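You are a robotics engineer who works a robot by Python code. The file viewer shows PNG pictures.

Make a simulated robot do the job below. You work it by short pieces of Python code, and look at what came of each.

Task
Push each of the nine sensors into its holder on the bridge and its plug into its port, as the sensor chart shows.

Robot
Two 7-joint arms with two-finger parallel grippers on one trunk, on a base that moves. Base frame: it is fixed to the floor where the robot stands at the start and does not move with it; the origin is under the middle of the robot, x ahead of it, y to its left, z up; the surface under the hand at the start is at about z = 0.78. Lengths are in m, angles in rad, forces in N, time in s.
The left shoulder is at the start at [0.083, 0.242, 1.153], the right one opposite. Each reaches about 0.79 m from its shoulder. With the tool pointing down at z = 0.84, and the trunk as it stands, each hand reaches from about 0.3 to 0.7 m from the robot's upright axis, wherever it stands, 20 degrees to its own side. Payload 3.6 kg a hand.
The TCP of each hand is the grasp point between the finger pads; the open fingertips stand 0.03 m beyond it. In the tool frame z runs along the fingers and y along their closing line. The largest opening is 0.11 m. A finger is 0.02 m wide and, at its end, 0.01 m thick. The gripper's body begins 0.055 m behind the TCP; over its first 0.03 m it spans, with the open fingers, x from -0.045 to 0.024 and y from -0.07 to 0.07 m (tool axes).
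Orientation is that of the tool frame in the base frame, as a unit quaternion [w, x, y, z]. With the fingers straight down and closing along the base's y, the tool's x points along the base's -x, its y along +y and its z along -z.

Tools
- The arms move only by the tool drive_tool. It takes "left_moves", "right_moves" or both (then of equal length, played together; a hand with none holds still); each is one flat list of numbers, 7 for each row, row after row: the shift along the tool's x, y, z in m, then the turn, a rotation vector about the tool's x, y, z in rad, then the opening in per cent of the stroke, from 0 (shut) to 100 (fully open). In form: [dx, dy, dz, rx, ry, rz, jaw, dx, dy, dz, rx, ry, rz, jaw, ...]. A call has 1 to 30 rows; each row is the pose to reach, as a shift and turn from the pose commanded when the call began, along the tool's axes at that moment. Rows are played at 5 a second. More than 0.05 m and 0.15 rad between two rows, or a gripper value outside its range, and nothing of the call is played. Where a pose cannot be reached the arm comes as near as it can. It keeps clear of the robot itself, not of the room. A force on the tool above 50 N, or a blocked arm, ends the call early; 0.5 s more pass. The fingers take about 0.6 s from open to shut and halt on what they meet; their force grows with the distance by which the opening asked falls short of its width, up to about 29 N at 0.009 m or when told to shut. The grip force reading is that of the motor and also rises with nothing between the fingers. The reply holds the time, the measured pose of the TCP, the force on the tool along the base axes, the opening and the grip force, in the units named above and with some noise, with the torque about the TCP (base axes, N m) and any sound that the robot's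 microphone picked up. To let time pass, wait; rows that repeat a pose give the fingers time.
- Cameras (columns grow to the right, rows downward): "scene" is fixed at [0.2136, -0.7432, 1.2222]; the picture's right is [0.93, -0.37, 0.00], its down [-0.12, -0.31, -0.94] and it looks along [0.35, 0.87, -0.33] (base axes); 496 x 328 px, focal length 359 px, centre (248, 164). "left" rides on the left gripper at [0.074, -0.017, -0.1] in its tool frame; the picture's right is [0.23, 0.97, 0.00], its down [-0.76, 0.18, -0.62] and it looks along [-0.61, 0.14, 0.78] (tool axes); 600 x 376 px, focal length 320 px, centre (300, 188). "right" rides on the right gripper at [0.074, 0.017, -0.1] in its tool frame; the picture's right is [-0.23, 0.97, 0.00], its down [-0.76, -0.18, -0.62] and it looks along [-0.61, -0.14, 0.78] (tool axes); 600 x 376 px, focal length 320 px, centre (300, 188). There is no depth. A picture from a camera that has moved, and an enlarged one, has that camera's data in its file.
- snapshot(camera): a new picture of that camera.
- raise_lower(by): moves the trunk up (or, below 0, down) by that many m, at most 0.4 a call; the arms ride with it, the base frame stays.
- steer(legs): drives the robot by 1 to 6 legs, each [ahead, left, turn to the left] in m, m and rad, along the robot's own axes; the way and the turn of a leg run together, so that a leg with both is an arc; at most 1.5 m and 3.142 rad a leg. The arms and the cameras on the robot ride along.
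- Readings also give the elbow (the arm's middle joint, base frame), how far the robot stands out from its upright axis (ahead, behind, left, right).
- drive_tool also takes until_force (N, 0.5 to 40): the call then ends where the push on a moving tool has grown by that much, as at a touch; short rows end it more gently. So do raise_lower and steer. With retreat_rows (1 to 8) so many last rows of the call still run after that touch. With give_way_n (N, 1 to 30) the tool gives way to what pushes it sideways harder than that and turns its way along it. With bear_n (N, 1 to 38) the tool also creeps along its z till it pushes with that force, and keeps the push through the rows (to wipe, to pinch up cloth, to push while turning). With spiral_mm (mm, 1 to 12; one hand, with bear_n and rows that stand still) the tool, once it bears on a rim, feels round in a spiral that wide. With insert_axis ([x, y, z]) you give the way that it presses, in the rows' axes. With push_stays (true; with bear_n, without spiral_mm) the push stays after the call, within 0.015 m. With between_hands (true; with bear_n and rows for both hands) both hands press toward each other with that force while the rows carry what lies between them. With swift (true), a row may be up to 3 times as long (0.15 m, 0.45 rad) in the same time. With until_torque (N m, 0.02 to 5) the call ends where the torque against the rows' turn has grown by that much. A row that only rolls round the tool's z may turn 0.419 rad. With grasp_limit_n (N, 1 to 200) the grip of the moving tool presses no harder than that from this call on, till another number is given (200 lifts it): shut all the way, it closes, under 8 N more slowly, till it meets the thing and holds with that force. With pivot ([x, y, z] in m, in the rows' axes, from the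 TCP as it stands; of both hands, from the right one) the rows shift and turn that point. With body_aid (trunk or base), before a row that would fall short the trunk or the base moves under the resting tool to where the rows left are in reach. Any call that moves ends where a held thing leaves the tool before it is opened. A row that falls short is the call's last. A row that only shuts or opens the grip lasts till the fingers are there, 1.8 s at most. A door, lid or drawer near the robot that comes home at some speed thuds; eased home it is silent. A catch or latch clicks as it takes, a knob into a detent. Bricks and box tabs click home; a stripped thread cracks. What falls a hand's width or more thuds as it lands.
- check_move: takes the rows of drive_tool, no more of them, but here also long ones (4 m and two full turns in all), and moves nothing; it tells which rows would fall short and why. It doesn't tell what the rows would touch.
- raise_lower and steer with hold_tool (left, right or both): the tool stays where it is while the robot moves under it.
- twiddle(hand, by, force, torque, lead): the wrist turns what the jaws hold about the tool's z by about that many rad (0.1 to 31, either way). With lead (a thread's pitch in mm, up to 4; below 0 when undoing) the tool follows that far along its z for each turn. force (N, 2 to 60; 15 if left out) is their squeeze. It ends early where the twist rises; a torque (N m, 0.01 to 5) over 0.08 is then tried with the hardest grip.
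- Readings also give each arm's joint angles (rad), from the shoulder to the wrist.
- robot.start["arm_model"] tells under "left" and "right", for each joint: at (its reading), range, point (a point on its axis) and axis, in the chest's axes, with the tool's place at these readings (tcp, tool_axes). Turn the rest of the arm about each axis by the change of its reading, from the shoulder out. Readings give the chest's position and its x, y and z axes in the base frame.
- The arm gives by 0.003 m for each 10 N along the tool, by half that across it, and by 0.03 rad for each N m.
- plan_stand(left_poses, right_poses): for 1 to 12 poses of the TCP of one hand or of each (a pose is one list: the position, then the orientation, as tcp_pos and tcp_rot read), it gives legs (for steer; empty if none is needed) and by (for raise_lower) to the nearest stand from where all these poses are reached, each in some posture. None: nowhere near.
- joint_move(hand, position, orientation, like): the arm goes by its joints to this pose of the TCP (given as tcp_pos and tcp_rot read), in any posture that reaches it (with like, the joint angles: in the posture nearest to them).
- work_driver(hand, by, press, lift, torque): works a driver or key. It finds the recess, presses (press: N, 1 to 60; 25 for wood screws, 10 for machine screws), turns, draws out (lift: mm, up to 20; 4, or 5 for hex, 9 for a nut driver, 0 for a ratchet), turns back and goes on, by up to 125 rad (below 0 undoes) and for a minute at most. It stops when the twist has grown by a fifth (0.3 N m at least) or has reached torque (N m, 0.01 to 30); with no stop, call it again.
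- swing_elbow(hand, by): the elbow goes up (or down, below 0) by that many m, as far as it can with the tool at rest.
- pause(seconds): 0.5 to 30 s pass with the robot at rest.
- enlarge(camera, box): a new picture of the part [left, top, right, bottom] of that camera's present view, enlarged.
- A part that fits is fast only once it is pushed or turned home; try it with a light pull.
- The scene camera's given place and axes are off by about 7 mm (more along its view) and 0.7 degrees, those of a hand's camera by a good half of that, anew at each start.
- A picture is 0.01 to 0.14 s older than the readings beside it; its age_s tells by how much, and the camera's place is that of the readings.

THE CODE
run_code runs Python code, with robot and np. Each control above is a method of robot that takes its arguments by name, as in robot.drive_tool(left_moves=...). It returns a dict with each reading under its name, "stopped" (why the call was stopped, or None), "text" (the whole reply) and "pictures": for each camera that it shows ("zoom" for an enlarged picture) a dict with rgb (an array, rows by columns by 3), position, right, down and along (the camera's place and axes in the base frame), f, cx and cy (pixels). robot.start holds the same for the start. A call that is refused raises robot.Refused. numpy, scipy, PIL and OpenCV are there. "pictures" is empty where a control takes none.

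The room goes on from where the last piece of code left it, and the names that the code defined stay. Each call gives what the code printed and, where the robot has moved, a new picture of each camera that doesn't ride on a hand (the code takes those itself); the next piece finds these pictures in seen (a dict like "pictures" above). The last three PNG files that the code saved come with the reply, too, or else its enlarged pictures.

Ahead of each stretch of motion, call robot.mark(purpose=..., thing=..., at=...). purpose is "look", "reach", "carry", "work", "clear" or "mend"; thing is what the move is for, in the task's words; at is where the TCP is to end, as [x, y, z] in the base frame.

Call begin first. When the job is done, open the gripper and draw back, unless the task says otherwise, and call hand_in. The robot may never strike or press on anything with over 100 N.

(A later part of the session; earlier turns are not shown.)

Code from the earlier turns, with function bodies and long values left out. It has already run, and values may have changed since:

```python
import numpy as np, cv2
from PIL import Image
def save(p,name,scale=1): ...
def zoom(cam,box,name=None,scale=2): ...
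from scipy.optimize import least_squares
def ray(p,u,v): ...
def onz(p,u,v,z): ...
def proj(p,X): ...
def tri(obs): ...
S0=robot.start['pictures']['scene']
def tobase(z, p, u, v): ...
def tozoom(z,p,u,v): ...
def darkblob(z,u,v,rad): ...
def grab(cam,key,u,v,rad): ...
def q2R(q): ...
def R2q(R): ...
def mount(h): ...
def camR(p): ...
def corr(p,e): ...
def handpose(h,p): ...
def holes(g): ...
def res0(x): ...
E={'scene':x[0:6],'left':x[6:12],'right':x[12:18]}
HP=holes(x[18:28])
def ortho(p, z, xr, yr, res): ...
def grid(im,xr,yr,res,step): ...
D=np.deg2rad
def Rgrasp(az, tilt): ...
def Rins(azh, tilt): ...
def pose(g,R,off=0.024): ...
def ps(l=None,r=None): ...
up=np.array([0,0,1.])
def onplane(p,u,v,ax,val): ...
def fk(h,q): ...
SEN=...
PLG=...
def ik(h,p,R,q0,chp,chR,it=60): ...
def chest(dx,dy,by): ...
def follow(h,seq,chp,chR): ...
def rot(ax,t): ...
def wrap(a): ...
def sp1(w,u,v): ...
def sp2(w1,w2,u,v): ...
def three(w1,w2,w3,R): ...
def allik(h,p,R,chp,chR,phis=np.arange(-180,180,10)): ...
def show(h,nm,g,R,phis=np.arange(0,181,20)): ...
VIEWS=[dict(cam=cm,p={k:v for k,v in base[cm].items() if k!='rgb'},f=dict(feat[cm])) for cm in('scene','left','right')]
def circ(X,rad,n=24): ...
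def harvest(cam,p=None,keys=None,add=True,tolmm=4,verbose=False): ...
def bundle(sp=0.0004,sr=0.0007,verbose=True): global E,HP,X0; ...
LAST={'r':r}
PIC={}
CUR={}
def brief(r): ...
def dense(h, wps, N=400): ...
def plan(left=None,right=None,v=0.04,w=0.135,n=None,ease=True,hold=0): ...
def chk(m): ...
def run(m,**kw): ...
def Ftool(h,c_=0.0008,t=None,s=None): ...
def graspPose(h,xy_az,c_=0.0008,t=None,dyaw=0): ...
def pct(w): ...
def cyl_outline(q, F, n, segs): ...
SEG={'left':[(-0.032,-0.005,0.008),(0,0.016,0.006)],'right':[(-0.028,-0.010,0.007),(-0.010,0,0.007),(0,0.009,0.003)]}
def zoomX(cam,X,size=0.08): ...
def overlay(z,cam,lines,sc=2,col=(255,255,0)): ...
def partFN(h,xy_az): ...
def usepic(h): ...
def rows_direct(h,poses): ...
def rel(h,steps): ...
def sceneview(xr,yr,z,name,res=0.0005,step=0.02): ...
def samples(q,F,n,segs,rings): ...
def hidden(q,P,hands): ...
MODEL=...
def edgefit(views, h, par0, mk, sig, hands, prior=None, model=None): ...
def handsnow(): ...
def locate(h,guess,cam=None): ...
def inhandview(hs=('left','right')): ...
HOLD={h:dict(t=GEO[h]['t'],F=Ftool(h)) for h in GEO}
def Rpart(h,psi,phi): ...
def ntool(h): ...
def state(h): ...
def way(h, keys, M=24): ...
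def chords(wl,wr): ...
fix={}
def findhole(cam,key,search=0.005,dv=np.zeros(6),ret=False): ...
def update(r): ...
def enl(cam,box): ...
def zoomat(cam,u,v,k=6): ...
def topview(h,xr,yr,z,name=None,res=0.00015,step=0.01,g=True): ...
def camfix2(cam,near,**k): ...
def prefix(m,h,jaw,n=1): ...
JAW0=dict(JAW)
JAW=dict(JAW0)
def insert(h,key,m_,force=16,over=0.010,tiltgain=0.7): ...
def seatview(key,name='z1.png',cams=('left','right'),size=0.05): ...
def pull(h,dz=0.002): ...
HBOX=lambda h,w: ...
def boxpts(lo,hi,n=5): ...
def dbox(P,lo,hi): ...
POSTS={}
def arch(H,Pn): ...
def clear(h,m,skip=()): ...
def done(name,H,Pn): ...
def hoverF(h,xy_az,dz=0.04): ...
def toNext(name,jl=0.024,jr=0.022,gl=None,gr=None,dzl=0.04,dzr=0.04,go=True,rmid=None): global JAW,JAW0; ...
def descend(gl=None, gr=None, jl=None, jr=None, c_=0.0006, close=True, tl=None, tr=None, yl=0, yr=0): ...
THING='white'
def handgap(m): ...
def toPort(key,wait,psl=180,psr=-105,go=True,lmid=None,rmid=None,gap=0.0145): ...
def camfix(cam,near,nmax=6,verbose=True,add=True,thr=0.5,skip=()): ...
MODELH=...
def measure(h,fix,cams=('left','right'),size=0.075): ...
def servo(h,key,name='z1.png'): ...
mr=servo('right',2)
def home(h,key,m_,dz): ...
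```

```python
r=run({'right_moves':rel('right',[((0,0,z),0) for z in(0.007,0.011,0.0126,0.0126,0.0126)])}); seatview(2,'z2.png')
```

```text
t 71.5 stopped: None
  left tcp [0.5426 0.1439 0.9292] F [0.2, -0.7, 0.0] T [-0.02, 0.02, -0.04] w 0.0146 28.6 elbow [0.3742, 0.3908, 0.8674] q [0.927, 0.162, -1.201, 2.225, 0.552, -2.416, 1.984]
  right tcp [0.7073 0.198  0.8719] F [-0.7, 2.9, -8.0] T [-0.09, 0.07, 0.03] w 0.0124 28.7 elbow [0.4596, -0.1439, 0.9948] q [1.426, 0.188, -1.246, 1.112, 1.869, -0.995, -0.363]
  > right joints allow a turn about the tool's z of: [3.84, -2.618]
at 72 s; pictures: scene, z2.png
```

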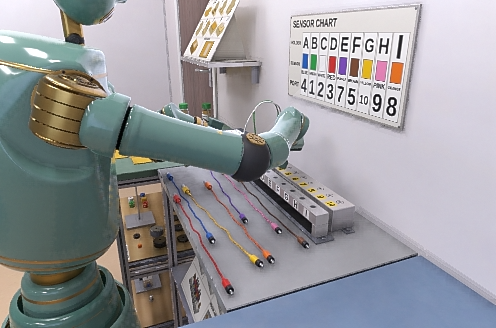

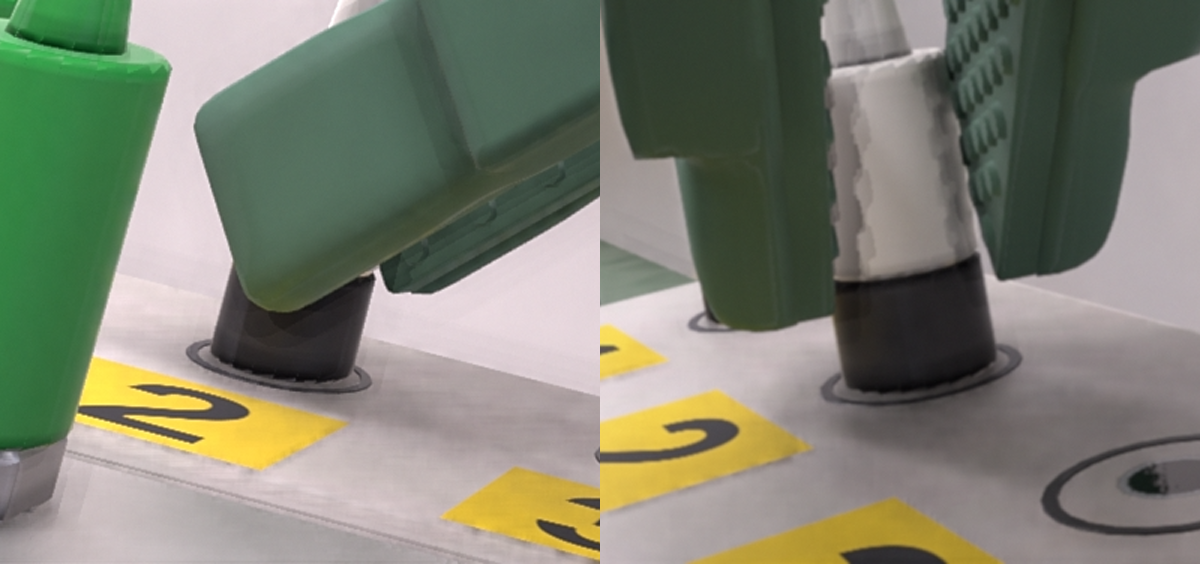

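```python
r=run({'right_moves':rel('right',[((0,0,-z),0) for z in(0.004,0.008,0.011,0.013,0.015,0.017)])},until_force=21); seatview(2,'z2.png')
POSTS[2]=HP[2]+np.outer(np.linspace(0,0.035,8),up)
def toHolder(key,psl=170,rret=None,go=True,psr=-100,via=None):
    global JAW0,JAW
    JAW0=dict(JAW); JAW['right']=pct(0.024)
    Fr,pr_,_=state('right'); Fl,pl_,_=state('left'); zr=CUR['right'][1][:,2]; hov=HP[key]+[0,0,0.0215]
    if rret is None: rret=[0.668,min(HP[key][1]-0.135,Fr[1]-0.08),0.895]
    rret=np.array(rret); F1=Fr-zr*0.03; F2=F1*0.45+rret*0.55; F2[0]=max(F2[0],F1[0]-0.008)
    wr=way('right',[(0.22,F1,pr_,90,pct(0.024)),(0.55,F2,pr_,90,pct(0.022)),(1,rret,psr,90,pct(0.02))])
    hd=np.array([np.cos(D(psl)),np.sin(D(psl)),0])
    keys=[(0.3,Fl+(hov-Fl)*0.03,pl_,90,0)]+([(0.6,np.array(via),(pl_+psl)/2,90,0)] if via is not None else [])+[(0.85,hov+hd*0.008+up*0.010,psl,90,0),(1,hov,psl,90,0)]
    wl=way('left',keys)
    m=prefix(plan(left=wl,right=wr,v=0.035),'right',pct(0.024),2); JAW=dict(JAW0); t=chk(m); clear('left',m,('table',)); clear('right',m,('table',)); handgap(m)
    if go and 'every row' in t:
        robot.mark(purpose='carry',thing='%s sensor to holder %s'%(THING,key),at=[float(x) for x in wl[-1][1]]); return run(m)
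toHolder('C',go=False)
```

```text
t 73.4 stopped: stopped in row 6 (right hand): the force on the tool changed by as much as was asked; the commanded pose now lies on the row's line, as far along as the tool got
  left tcp [0.5418 0.1434 0.9298] F [0.5, 0.7, -0.5] T [0.0, 0.01, 0.0] w 0.0146 28.8 elbow [0.3713, 0.3935, 0.8679] q [0.927, 0.162, -1.201, 2.225, 0.552, -2.416, 1.984]
  right tcp [0.7067 0.1968 0.8715] F [-3.8, -1.4, 1.3] T [-0.05, 0.11, 0.07] w 0.0124 29.2 elbow [0.4579, -0.1443, 0.9885] q [1.41, 0.188, -1.227, 1.108, 1.869, -0.988, -0.387]
  > right joints allow a turn about the tool's z of: [3.84, -2.618]
  > stopped in row 6 (right hand): the force on the tool changed by as much as was asked; the commanded pose now lies on the row's line, as far along as the tool got
10 rows; every row is in reach
 clear left {'bridge': (29, 't1', 10), 'loop green': (26, 'f1', 10), 'post B': (21, 't1', 9)}
 clear right {'bridge': (13, 'cam', 1), 'module': (6, 't2', 1), 'wall': (30, 'body', 1), 'loop green': (29, 'body', 1), 'post B': (38, 'f1', 1), 'post 1': (27, 't1', 1), 'post 2': (3, 't1', 1)}
 hand gap mm [ 57  57  54  56  61  77  82  88 103 109]
at 73 s; pictures: scene, z2.png
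```

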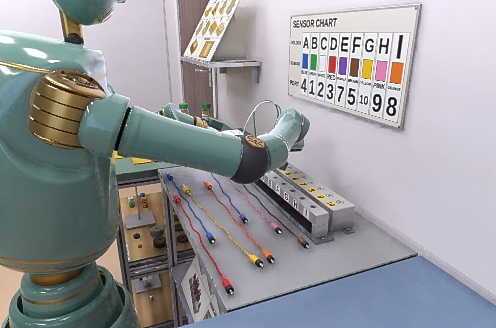

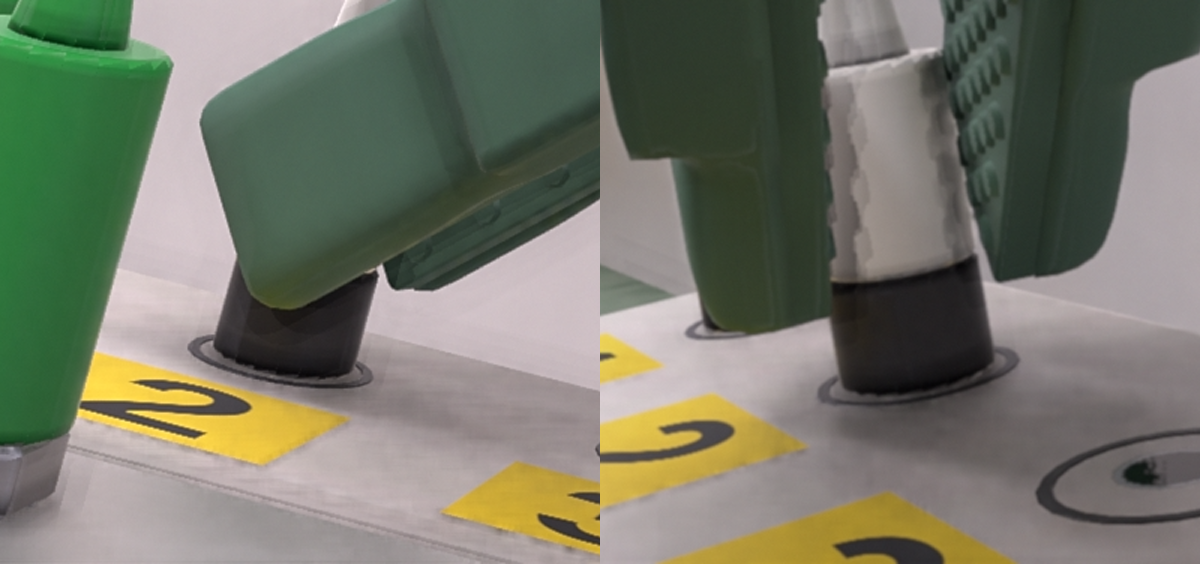

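```python
def both(name='z2.png'):
    Image.fromarray(np.vstack([PIC['left']['rgb'][::-1,::-1],PIC['right']['rgb'][::-1,::-1]])).resize((900,1128),Image.LANCZOS).save(name)
r=toHolder('C'); ml=servo('left','C'); both()
```

```text
10 rows; every row is in reach
 clear left {'bridge': (29, 't1', 10), 'loop green': (26, 'f1', 10), 'post B': (21, 't1', 9)}
 clear right {'bridge': (13, 'cam', 1), 'module': (6, 't2', 1), 'wall': (30, 'body', 1), 'loop green': (29, 'body', 1), 'post B': (38, 'f1', 1), 'post 1': (27, 't1', 1), 'post 2': (3, 't1', 1)}
 hand gap mm [ 57  57  54  56  61  77  82  88 103 109]
t 76.9 stopped: None
  left tcp [0.6123 0.1734 0.8936] F [0.3, 0.1, -0.7] T [-0.02, -0.02, -0.02] w 0.0146 29.4 elbow [0.4013, 0.486, 0.9262] q [1.145, 0.466, -1.333, 2.108, 0.466, -1.744, 1.813]
  right tcp [0.6658 0.0138 0.9284] F [-0.4, -0.3, 0.3] T [0.02, 0.01, 0.02] w 0.0201 0.1 elbow [0.4063, -0.2966, 1.0164] q [1.417, 0.714, -1.133, 1.524, 2.185, -1.248, -0.431]
  > left joints allow a turn about the tool's z of: [5.934, -2.269]
  > right joints allow a turn about the tool's z of: [4.014, -2.793]
camfix left shift mm [ 0.13  0.56 -1.97] rot [-0.8  0.2 -0.3] {'C': 0.91, 'D': 0.93, 4: 0.58, 'A': 0.86, 5: 0.49, 6: 0.46, 7: 0.42} res px 0.28
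camfix right shift mm [-0.42  0.37 -0.  ] rot [-1.1  0.3 -0.7] {'C': 0.85, 'D': 0.94, 3: 0.8, 4: 0.81, 'E': 0.97, 5: 0.84} res px 0.2
measure left ['left', 'right'] dF(tool) mm [-0.17  0.16  0.4 ] tilt deg [-0.81  0.28] (107, 135)
tip - hole mm [0.7  0.45 4.11] lean deg [-0.65  0.39]
at 77 s; pictures: scene, z1.png, z2.png
```

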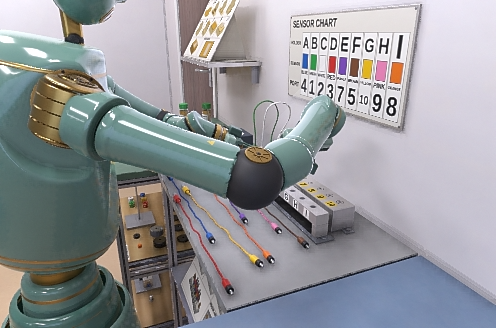

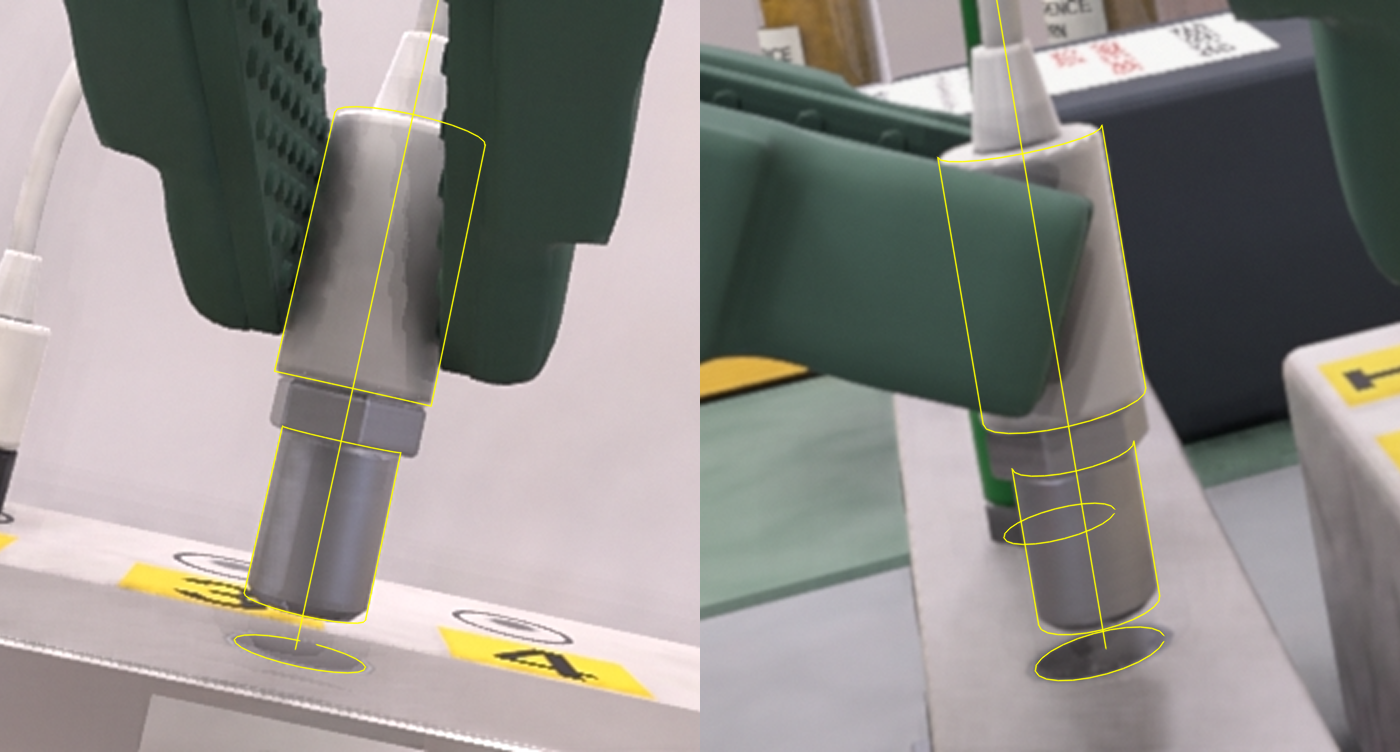

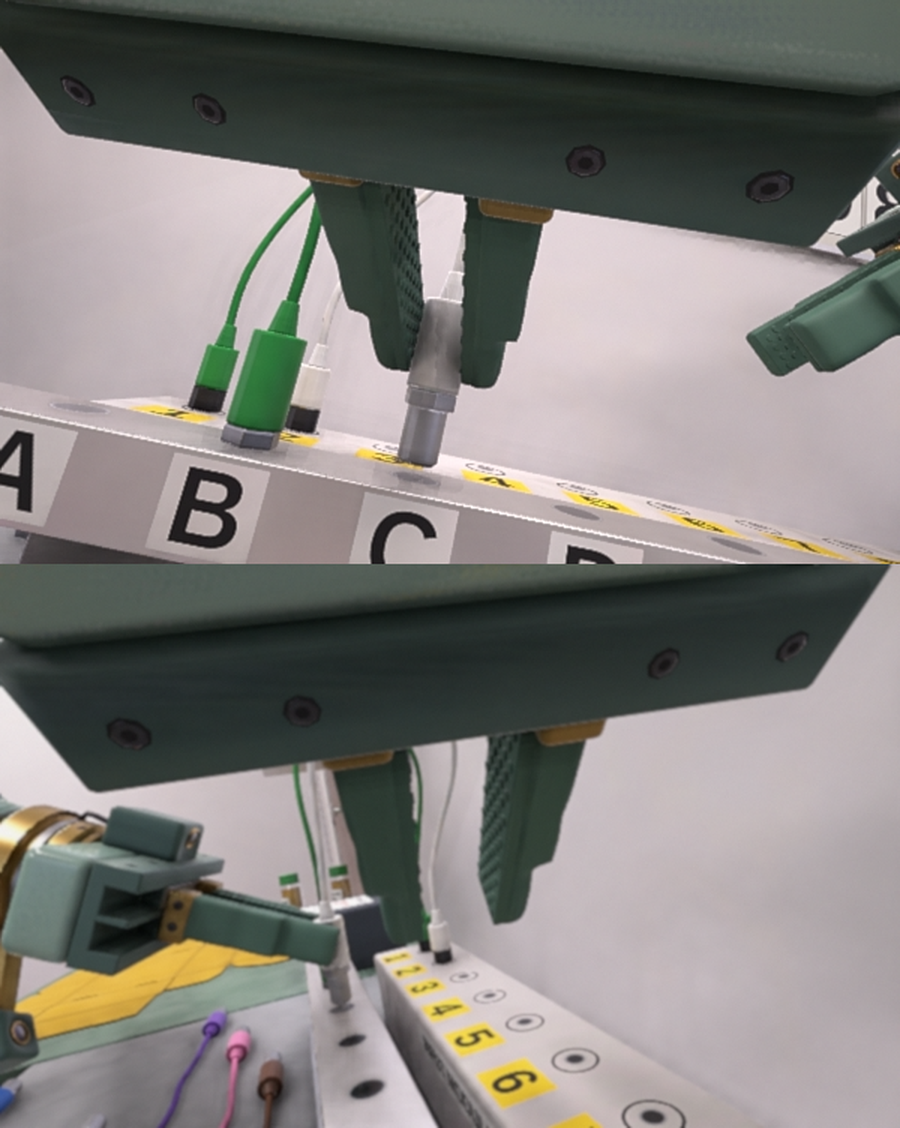

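```python
def home(h,key,m_,dz):
    r=insert(h,key,m_,force=15,over=0.0155); snap='snap' in r['text']
    seatview(key,'z1.png')
    if snap and r['stopped']:
        r=pull(h,dz); seatview(key,'z2.png')
    return r
r=home('left','C',ml,0.0026)
```

```text
t 80.1 stopped: stopped in row 13 (left hand): the force on the tool changed by as much as was asked; the commanded pose now lies on the row's line, as far along as the tool got
  left tcp [0.6112 0.1738 0.8715] F [-1.0, -0.4, 2.1] T [-0.03, -0.02, 0.01] w 0.0146 29.0 elbow [0.3945, 0.4897, 0.9236] q [1.121, 0.475, -1.381, 2.079, 0.368, -1.688, 1.84]
  right tcp [0.6653 0.0137 0.9286] F [0.3, 0.1, -0.4] T [-0.02, 0.02, -0.01] w 0.0201 0.1 elbow [0.4076, -0.2969, 1.0167] q [1.419, 0.714, -1.133, 1.525, 2.185, -1.25, -0.429]
  > left joints allow a turn about the tool's z of: [5.934, -2.269]
  > heard: snap
  > stopped in row 13 (left hand): the force on the tool changed by as much as was asked; the commanded pose now lies on the row's line, as far along as the tool got
went 22.1 of 20.1 mm
t 80.7 stopped: None
  left tcp [0.6108 0.1736 0.8719] F [1.9, -1.3, -0.4] T [-0.04, -0.1, -0.03] w 0.0146 28.8 elbow [0.3943, 0.4874, 0.9194] q [1.121, 0.473, -1.375, 2.08, 0.382, -1.693, 1.836]
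  right tcp [0.6658 0.0135 0.9283] F [-0.4, 1.1, 0.5] T [0.01, 0.01, 0.04] w 0.0201 0.1 elbow [0.4076, -0.2969, 1.0167] q [1.417, 0.714, -1.133, 1.525, 2.185, -1.25, -0.429]
  > left joints allow a turn about the tool's z of: [5.934, -2.269]
at 81 s; pictures: scene, z1.png, z2.png
```

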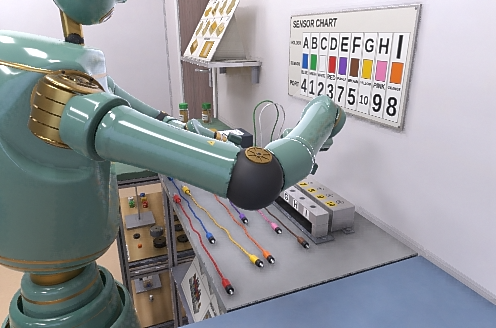

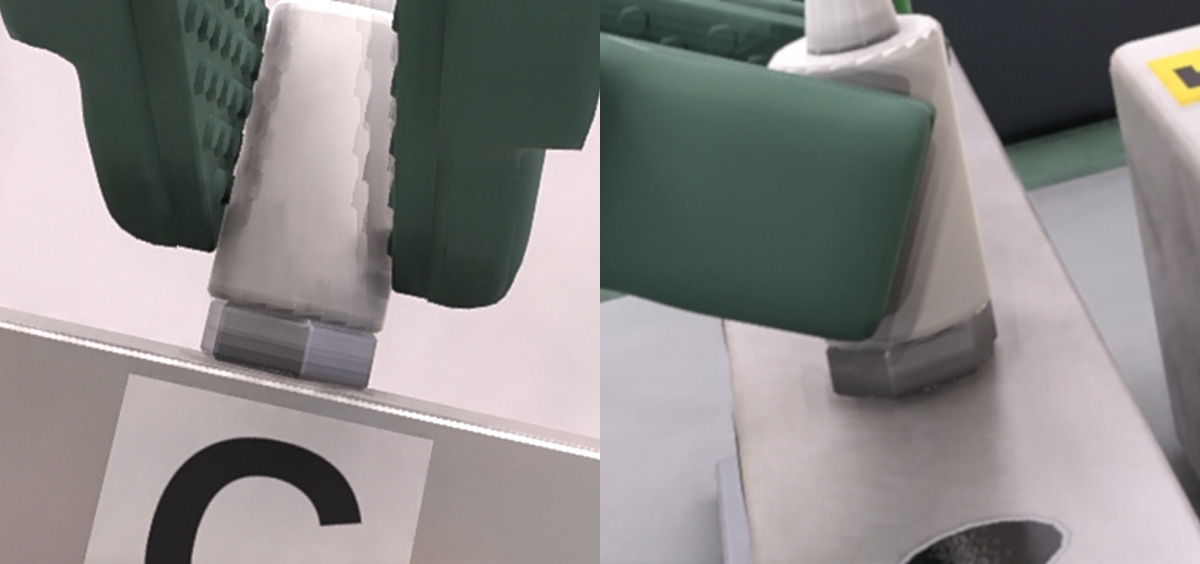

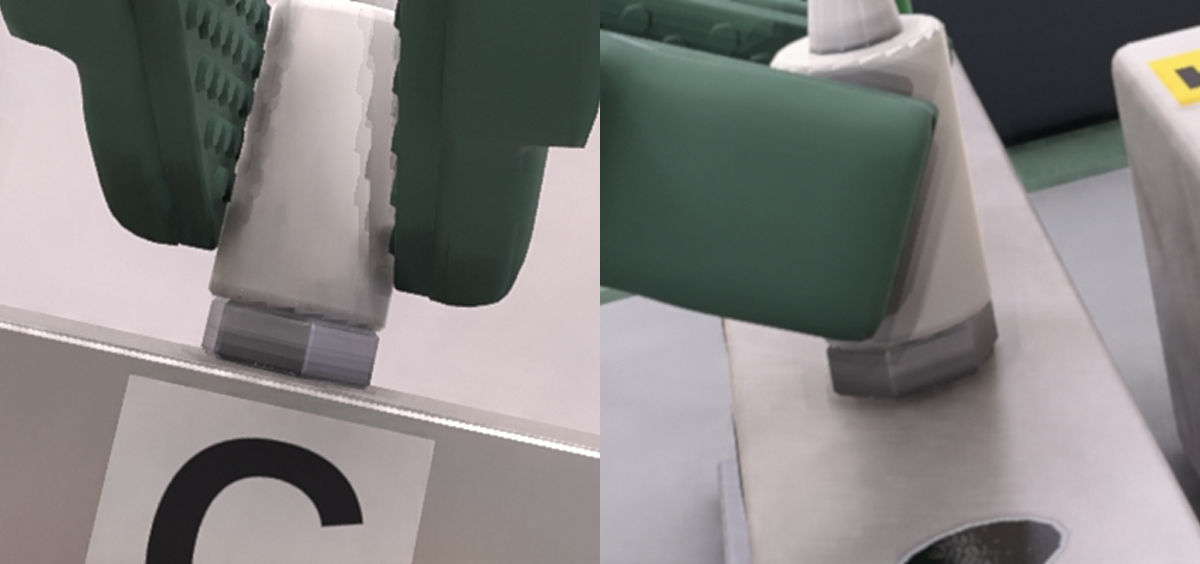

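```python
def pull(h,dz=None):
    f0=max(LAST['r'][h+'_ft_force'][2],0); z0=CUR[h][0][2]
    zs=[0.0015,0.0027,0.0037,0.0047,0.0057,0.0067]
    r=run({h+'_moves':rel(h,[((0,0,z),0) for z in zs])},until_force=float(min(f0,2)+2.5))
    print('pull: rose %.1f mm'%((CUR[h][0][2]-z0)*1000),'held' if r['stopped'] else 'NO STOP'); return r
r=pull('left'); seatview('C','z2.png')
done('white','C',2)
print(toNext('red',go=False,gl=(0.376,0.157,90),gr=(0.384,-0.238,-90)))
```

```text
t 81.6 stopped: stopped in row 2 (left hand): the force on the tool changed by as much as was asked; the commanded pose now lies on the row's line, as far along as the tool got
  left tcp [0.6118 0.1735 0.8716] F [0.4, -1.6, -2.8] T [-0.05, 0.04, 0.0] w 0.0146 29.6 elbow [0.3953, 0.4872, 0.9234] q [1.119, 0.473, -1.372, 2.08, 0.386, -1.693, 1.833]
  right tcp [0.6659 0.0136 0.9283] F [-0.3, -0.4, 1.1] T [0.03, 0.02, -0.03] w 0.0201 0.1 elbow [0.4028, -0.2984, 1.0161] q [1.417, 0.714, -1.133, 1.525, 2.185, -1.25, -0.431]
  > left joints allow a turn about the tool's z of: [5.934, -2.269]
  > stopped in row 2 (left hand): the force on the tool changed by as much as was asked; the commanded pose now lies on the row's line, as far along as the tool got
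pull: rose -0.3 mm held
21 rows; every row is in reach
 clear left {'bridge': (7, 't1', 1), 'module': (35, 't1', 1), 'loop green': (20, 'f1', 1), 'loop white': (14, 't2', 3), 'post B': (14, 't1', 3), 'post C': (4, 't1', 1)}
 clear right {}
wrist gap 0.16481915440505623
None
at 82 s; pictures: scene, z2.png
```

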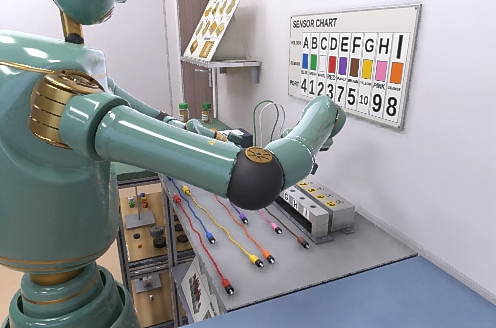

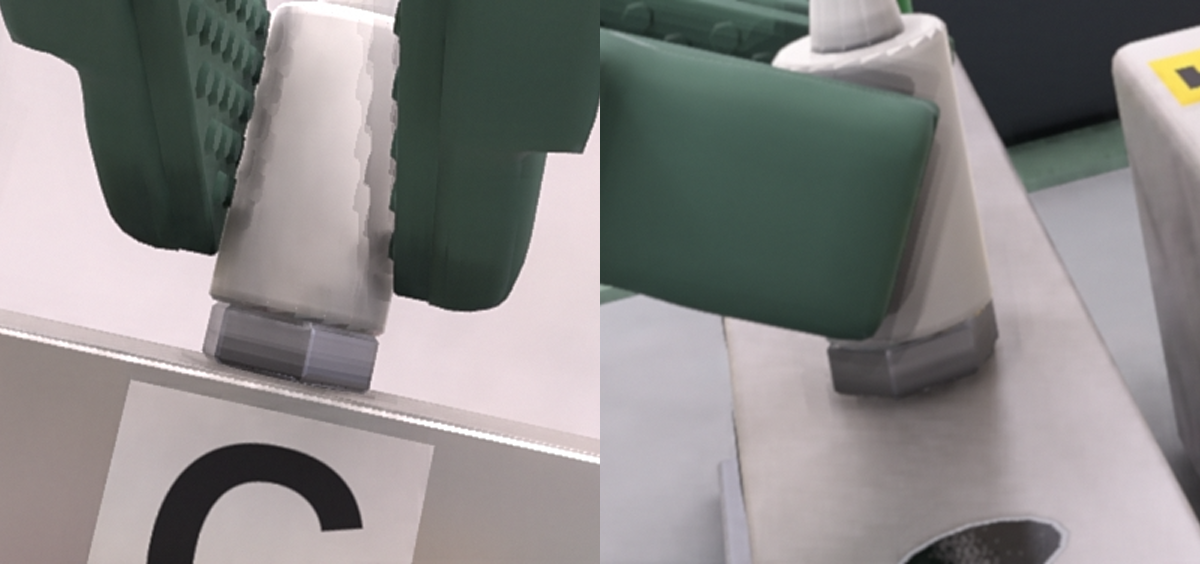

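```python
THING='red'; SEN['red']=(0.376,0.157,90); PLG['red']=(0.384,-0.238,-90)
r=toNext('red',jl=0.021)
gl,i1=locate('left',SEN['red']); gr,i2=locate('right',PLG['red'])
Image.fromarray(np.hstack([i1,i2])).save('z1.png')
topview('left',(0.355,0.44),(0.11,0.24),0.782,'z2.png',res=0.00012,step=0.005)
zoom('scene',[185,70,375,230],'z3.png',2);
```

```text
21 rows; every row is in reach
 clear left {'bridge': (7, 't1', 1), 'module': (35, 't1', 1), 'loop green': (20, 'f1', 1), 'loop white': (14, 't2', 3), 'post B': (14, 't1', 3), 'post C': (4, 't1', 1)}
 clear right {}
wrist gap 0.16481915440505623
t 86.7 stopped: None
  left tcp [0.3763 0.1443 0.8535] F [-0.3, 0.4, -0.4] T [0.0, -0.02, 0.03] w 0.0213 0.2 elbow [0.4767, 0.3359, 1.0665] q [1.717, -0.03, -1.756, 1.979, 2.463, -2.314, 1.316]
  right tcp [ 0.3854 -0.2173  0.8473] F [0.3, -0.1, -0.8] T [0.0, 0.02, 0.0] w 0.0218 0.0 elbow [0.3479, -0.3686, 1.0917] q [1.831, 1.028, -2.093, 2.512, 2.208, -2.599, 1.035]
  > left joints allow a turn about the tool's z of: [4.538, -0.698]
  > right joints allow a turn about the tool's z of: [0.0, 0.0]
locate left [ 0.3757  0.1572 91.4087] (63, 72)
locate right [  0.3843  -0.2381 -89.1093] (46, 61)
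at 87 s; pictures: scene, z1.png, z2.png, z3.png
```

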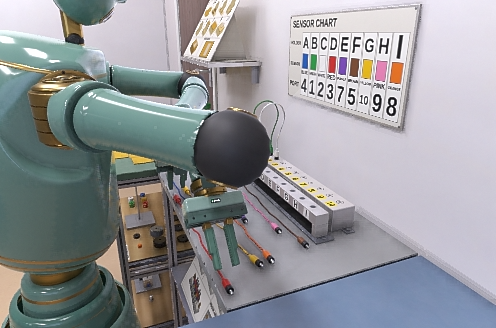

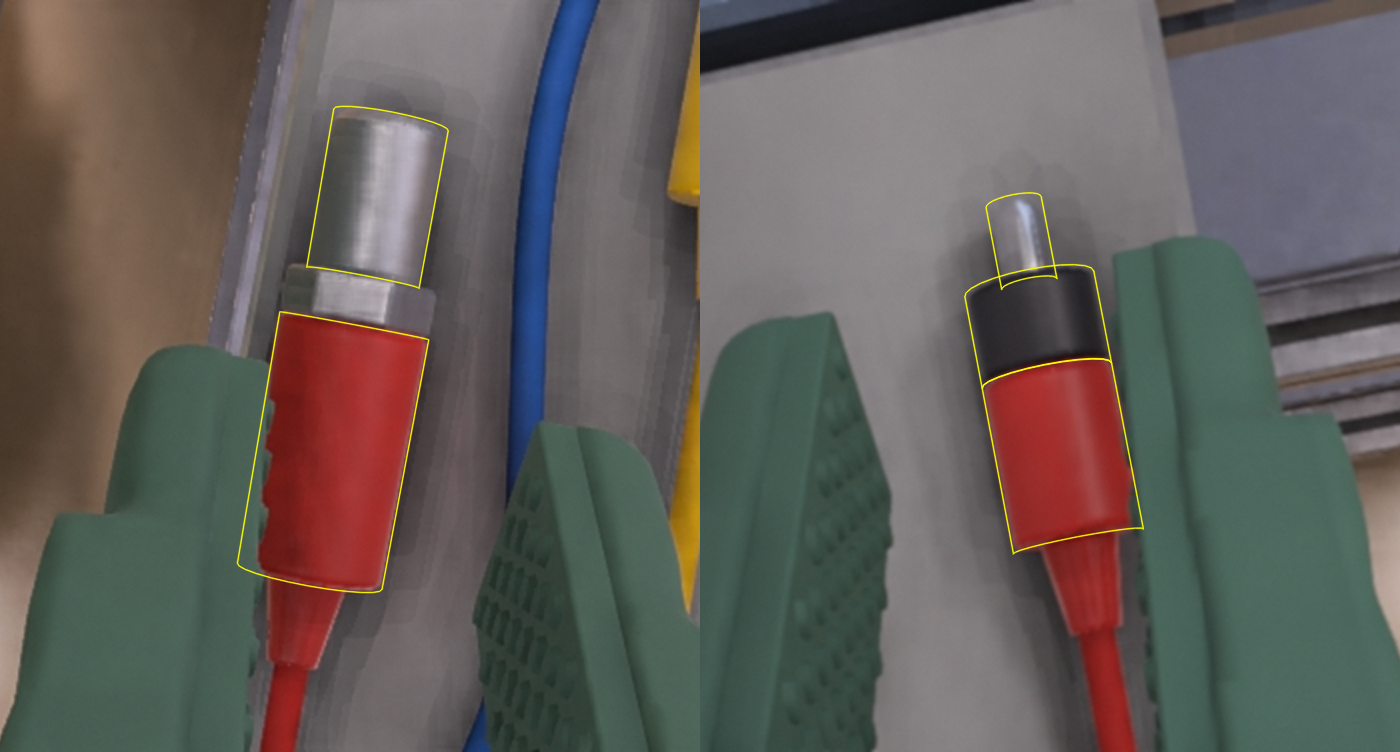

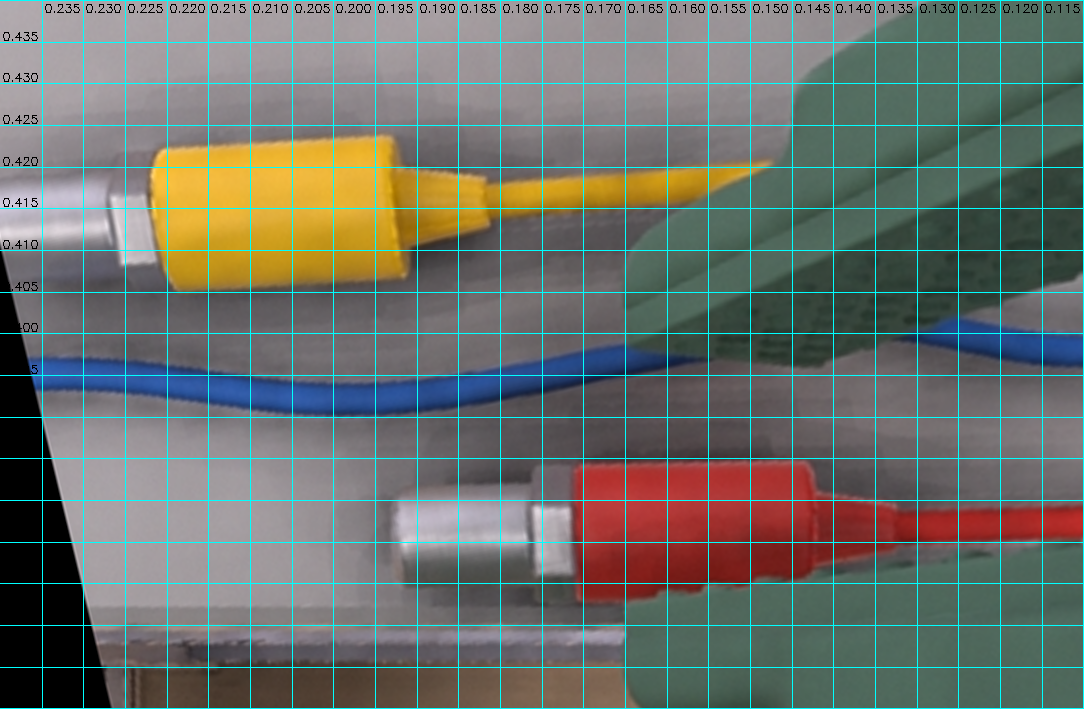

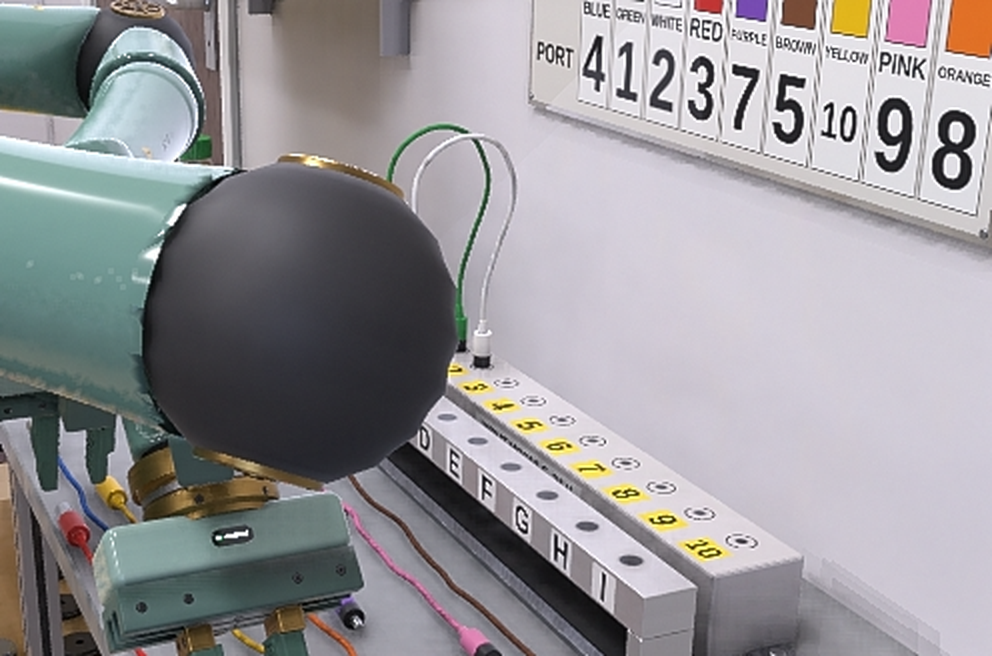

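```python
print(state('right'),state('left'))
robot.mark(purpose='reach',thing='red sensor and its plug',at=[float(x) for x in graspPose('left',gl)[0]])
ok=descend(gl=(gl[0]-0.0003,gl[1],91),gr=(gr[0],gr[1],-89.5),jl=0.0178,close=False,c_=0.001)
print(graspPose('left',gl,0.0006)[0],graspPose('right',gr,0.0006)[0],state('right'))
inhandview()
```

```text
(array([ 0.3853, -0.2505,  0.8243]), np.float64(-90.13406295712514), np.float64(-0.11347076934310864)) (array([0.3763, 0.1741, 0.8295]), np.float64(89.85388607322412), np.float64(-0.07114587645025917))
t 88.2 stopped: None
  left tcp [0.3758 0.1466 0.8127] F [-0.9, -0.4, -0.4] T [-0.01, -0.02, -0.01] w 0.0182 0.2 elbow [0.4704, 0.3361, 1.0355] q [1.614, -0.023, -1.812, 1.944, 2.325, -2.29, 1.299]
  right tcp [ 0.381  -0.2194  0.8122] F [0.5, -0.9, -0.7] T [0.0, 0.01, 0.01] w 0.0218 0.0 elbow [0.346, -0.3653, 1.063] q [1.669, 1.035, -2.065, 2.464, 2.028, -2.552, 0.983]
  > left joints allow a turn about the tool's z of: [4.712, -2.269]
  > right joints allow a turn about the tool's z of: [2.094, -4.189]
[0.376  0.1459 0.8118] [ 0.384  -0.2189  0.8098] (array([ 0.3812, -0.2525,  0.789 ]), np.float64(-89.70788568265993), np.float64(0.2815902589212028))
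at 89 s; pictures: scene, z1.png
```

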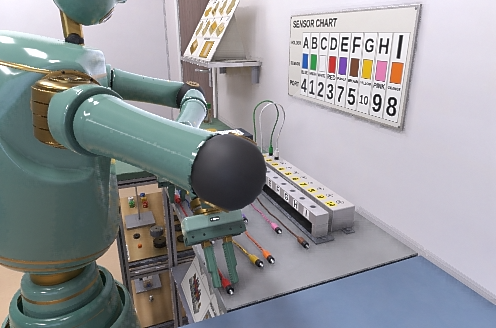

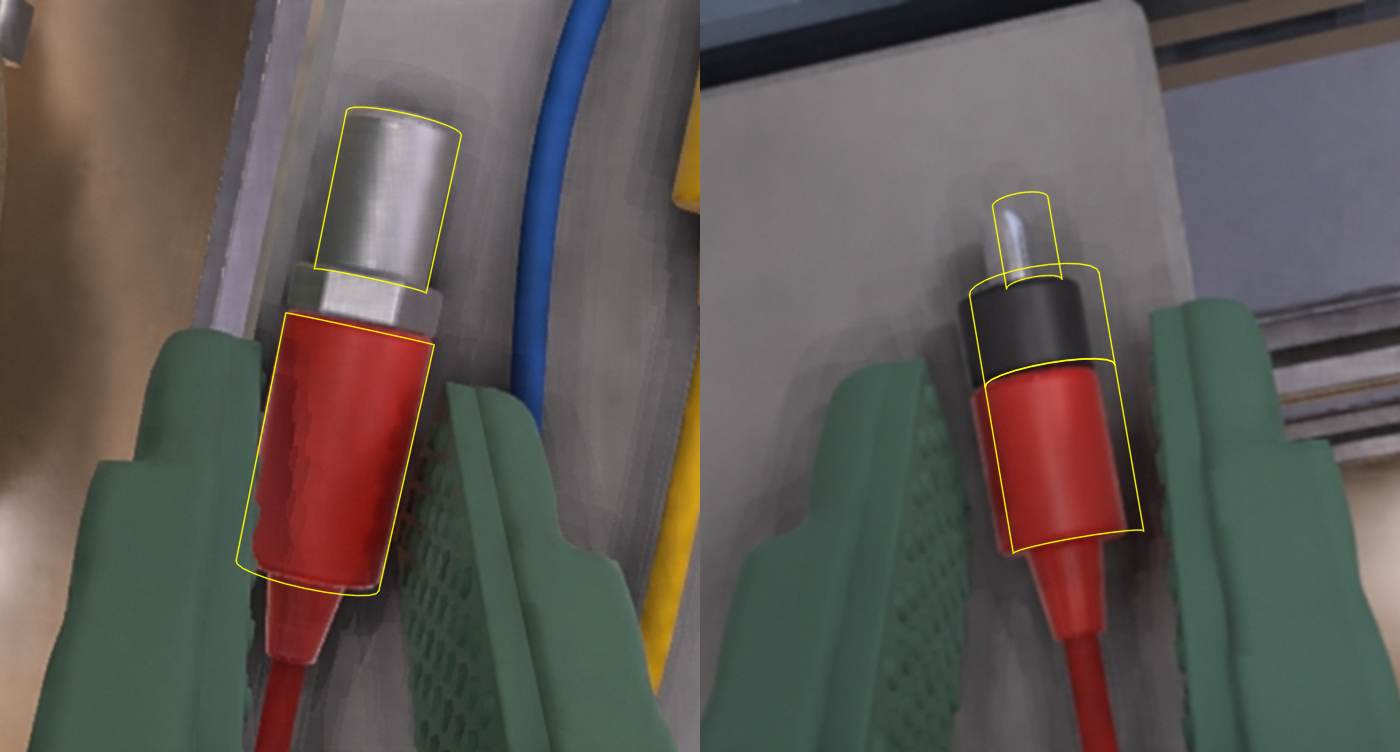

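```python
dl=(0,0,-0.0006); dr=(0.0024,0.0007,-0.0022)
r=run({'left_moves':rel('left',[(dl,JAW['left']),(dl,JAW['left']),(dl,0),(dl,0)]),'right_moves':rel('right',[(dr,JAW['right']),(dr,pct(0.015)),(dr,0),(dr,0)])})
inhandview()
def toPort(key,wait,psl=180,psr=-105,go=True,lmid=None,rmid=None,gap=0.0145,lift=((0,0,0.03),(0,0,0.03)),ph1=12,extra=None):
    Fl,pl_,_=state('left'); Fr,pr_,_=state('right'); W=np.array(wait); T=HP[key]+[0,0,gap]
    ax=(Fl-Fr)/np.linalg.norm(Fl-Fr)
    Lm=np.array([(Fl[0]+W[0])/2,Fl[1]*0.5+W[1]*0.5,0.89]) if lmid is None else np.array(lmid)
    Rm=np.array([max((Fr[0]+T[0])/2,0.58),Lm[1]-0.29,0.90]) if rmid is None else np.array(rmid)
    R3=np.array([T[0]-0.008,min(max(T[1]-0.075,Rm[1]+0.3*(T[1]-Rm[1])),T[1]-0.02),0.885])
    kl=[(0.18,Fl-ax*0.004+lift[0],pl_,ph1,0),(0.55,Lm,pl_+(psl-pl_)*0.42,62,0),(0.85,W,psl-4,90,0),(1,W,psl,90,0)]
    kr=[(0.18,Fr+ax*0.004+lift[1],pr_,ph1,0),(0.55,Rm,(pr_*0.7+psr*0.3),62,0),(0.85,R3,psr,90,0),(0.95,T+[-0.001,-0.006,0.009],psr,90,0),(1,T,psr,90,0)]
    if extra: kl=sorted(kl+extra[0],key=lambda k:k[0]); kr=sorted(kr+extra[1],key=lambda k:k[0])
    wl=way('left',kl); wr=way('right',kr)
    chords(wl,wr); m=plan(left=wl,right=wr); t=chk(m); clear('left',m,('table',)); clear('right',m,('table',)); handgap(m)
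    if go and 'every row' in t:
        robot.mark(purpose='carry',thing='%s plug to port %s'%(THING,key),at=[float(x) for x in wr[-1][1]]); return run(m)
Fl,pl_,_=state('left'); Fr,pr_,_=state('right')
kw=dict(lift=((0.012,0,0.026),(0.016,0,0.022)),ph1=2,extra=([(0.33,Fl+[0.075,-0.01,0.05],pl_+5,18,0)],[(0.33,Fr+[0.10,0.015,0.05],pr_,18,0)]),lmid=(0.53,0.13,0.885),rmid=(0.60,-0.15,0.90))
toPort(3,(0.567,0.095,0.90),go=False,**kw)
```

```text
t 89.8 stopped: None
  left tcp [0.3756 0.1468 0.8127] F [0.0, 0.3, 2.2] T [-0.01, -0.01, 0.03] w 0.0146 29.1 elbow [0.4704, 0.3361, 1.0355] q [1.614, -0.023, -1.812, 1.946, 2.325, -2.29, 1.3]
  right tcp [ 0.3829 -0.2179  0.8109] F [-0.2, -0.5, -0.2] T [-0.02, -0.01, -0.02] w 0.0125 28.8 elbow [0.3489, -0.3635, 1.0604] q [1.663, 1.023, -2.065, 2.454, 2.019, -2.55, 0.986]
  > left joints allow a turn about the tool's z of: [4.712, -2.269]
  > right joints allow a turn about the tool's z of: [2.094, -4.189]
[[0.042 0.125 0.18  0.25  0.33  0.375 0.458 0.542 0.583 0.667 0.75  0.833 0.875 0.958]
 [0.347 0.343 0.34  0.335 0.328 0.319 0.291 0.257 0.238 0.187 0.144 0.137 0.145 0.17 ]
 [0.35  0.35  0.35  0.349 0.344 0.338 0.316 0.288 0.277 0.254 0.234 0.223 0.223 0.223]
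 [0.166 0.167 0.17  0.198 0.265 0.31  0.412 0.472 0.476 0.449 0.393 0.343 0.327 0.31 ]]
22 rows; every row is in reach
 clear left {}
 clear right {'bridge': (30, 'cam', 22), 'module': (20, 't1', 22), 'wall': (30, 'body', 22), 'loop white': (21, 'body', 22), 'post 2': (26, 't1', 22)}
 hand gap mm [ 38  61 102 147 190 227 249 262 265 260 240 218 194 169 144 123 110  86  66  59  56  55]
at 90 s; pictures: scene, z1.png
```

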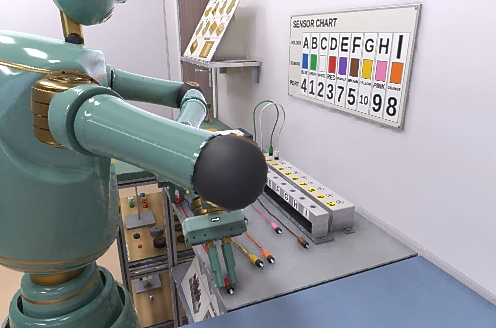

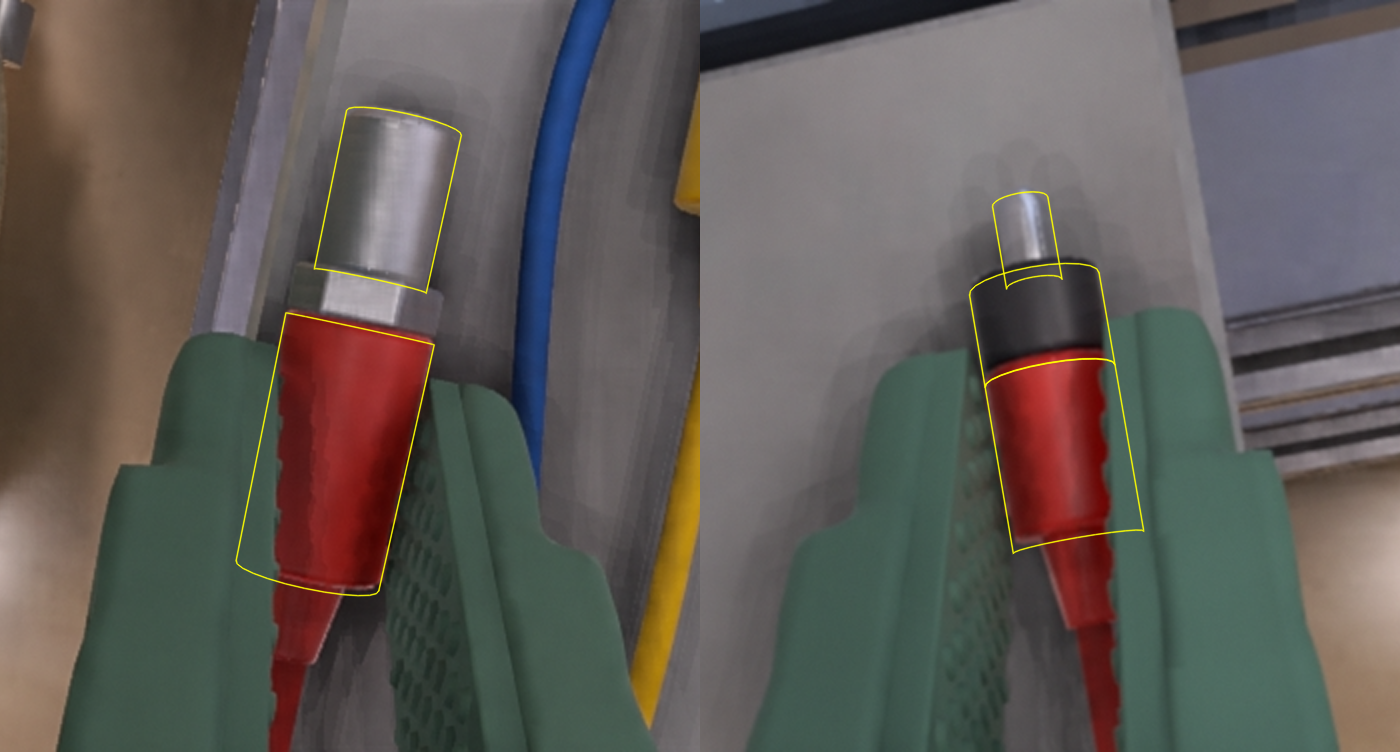

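```python
def toPort(key,wait,psl=180,psr=-105,go=True,lmid=None,rmid=None,gap=0.0145,lift=((0,0,0.03),(0,0,0.03)),ph1=14,extra=None,r3=None):
    Fl,pl_,_=state('left'); Fr,pr_,_=state('right'); W=np.array(wait); T=HP[key]+[0,0,gap]
    ax=(Fl-Fr)/np.linalg.norm(Fl-Fr); sh=0.35*D(ph1)**2/12+0.04*(1-np.cos(D(ph1)))+0.0005
    Lm=np.array([(Fl[0]+W[0])/2,Fl[1]*0.5+W[1]*0.5,0.89]) if lmid is None else np.array(lmid)
    Rm=np.array([max((Fr[0]+T[0])/2,0.58),Lm[1]-0.29,0.90]) if rmid is None else np.array(rmid)
    R3=np.array([T[0]-0.008,min(max(T[1]-0.075,Rm[1]+0.3*(T[1]-Rm[1])),T[1]-0.02),0.885]) if r3 is None else np.array(r3)
    kl=[(0.18,Fl-ax*sh+lift[0],pl_,ph1,0),(0.55,Lm,pl_+(psl-pl_)*0.42,62,0),(0.85,W,psl-4,90,0),(1,W,psl,90,0)]
    kr=[(0.18,Fr+ax*sh+lift[1],pr_,ph1,0),(0.55,Rm,(pr_*0.7+psr*0.3),62,0),(0.85,R3,psr,90,0),(0.95,T+[-0.001,-0.006,0.009],psr,90,0),(1,T,psr,90,0)]
    if extra: kl=sorted(kl+extra[0],key=lambda k:k[0]); kr=sorted(kr+extra[1],key=lambda k:k[0])
    wl=way('left',kl); wr=way('right',kr)
    chords(wl,wr); m=plan(left=wl,right=wr)
    # first a short straight lift off the table
    for h in('left','right'): m[h+'_moves']=rel(h,[((0,0,0.009),0)])+m[h+'_moves']
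    t=chk(m); clear('left',m,('table',)); clear('right',m,('table',)); handgap(m)
    if go and 'every row' in t:
        robot.mark(purpose='carry',thing='%s plug to port %s'%(THING,key),at=[float(x) for x in wr[-1][1]]); return run(m)
kw=dict(lift=((0.016,0,0.03),(0.022,0,0.026)),ph1=6,extra=([(0.33,Fl+[0.075,-0.006,0.05],pl_+4,22,0)],[(0.33,Fr+[0.10,0.008,0.05],pr_,22,0)]),lmid=(0.53,0.135,0.885),rmid=(0.60,-0.165,0.90))
r=toPort(3,(0.567,0.095,0.90),**kw)
if r: mr=servo('right',3); both()
```

```text
[[0.042 0.125 0.18  0.25  0.33  0.375 0.458 0.542 0.583 0.667 0.75  0.833 0.875 0.958]
 [0.347 0.347 0.346 0.344 0.341 0.334 0.309 0.277 0.257 0.199 0.147 0.137 0.145 0.17 ]
 [0.35  0.35  0.349 0.347 0.341 0.335 0.314 0.288 0.277 0.254 0.234 0.223 0.223 0.223]
 [0.169 0.185 0.202 0.239 0.306 0.351 0.44  0.492 0.494 0.46  0.397 0.343 0.327 0.31 ]]
23 rows; every row is in reach
 clear left {}
 clear right {'bridge': (30, 'cam', 23), 'module': (20, 't1', 23), 'wall': (30, 'body', 23), 'loop white': (21, 'body', 23), 'post 2': (26, 't1', 23)}
 hand gap mm [ 36  50  93 140 191 235 263 280 284 286 275 255 231 205 177 149 125 111  86  66  59  56  55]
t 94.9 stopped: None
  left tcp [0.5424 0.0958 0.9284] F [1.1, 0.7, 0.4] T [-0.03, 0.01, 0.0] w 0.0145 28.3 elbow [0.3532, 0.3392, 0.8506] q [0.843, -0.019, -1.173, 2.082, 0.356, -2.33, 1.833]
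  right tcp [0.7078 0.1562 0.8854] F [0.4, -0.3, 0.1] T [0.01, -0.03, 0.02] w 0.0125 29.0 elbow [0.4545, -0.1761, 0.9988] q [1.435, 0.297, -1.223, 1.197, 1.918, -1.054, -0.358]
  > left joints allow a turn about the tool's z of: [6.109, -1.396]
  > right joints allow a turn about the tool's z of: [3.84, -2.618]
camfix left shift mm [ 0.08  0.7  -1.44] rot [-1.  -0.1 -0.6] {3: 0.61, 4: 0.59, 5: 0.6, 'D': 0.9, 'A': 0.94, 6: 0.64} res px 0.18
camfix right shift mm [ 0.92  0.35 -0.24] rot [ 0.4 -0.3 -0.2] {3: 0.73, 4: 0.79} res px 0.09
measure right ['left', 'right'] dF(tool) mm [0.43 0.03 1.28] tilt deg [ 0.39 -0.53] (72, 104)
tip - hole mm [1.8  0.65 3.73] lean deg [ 0.33 -0.03]
at 95 s; pictures: scene, z1.png, z2.png
```

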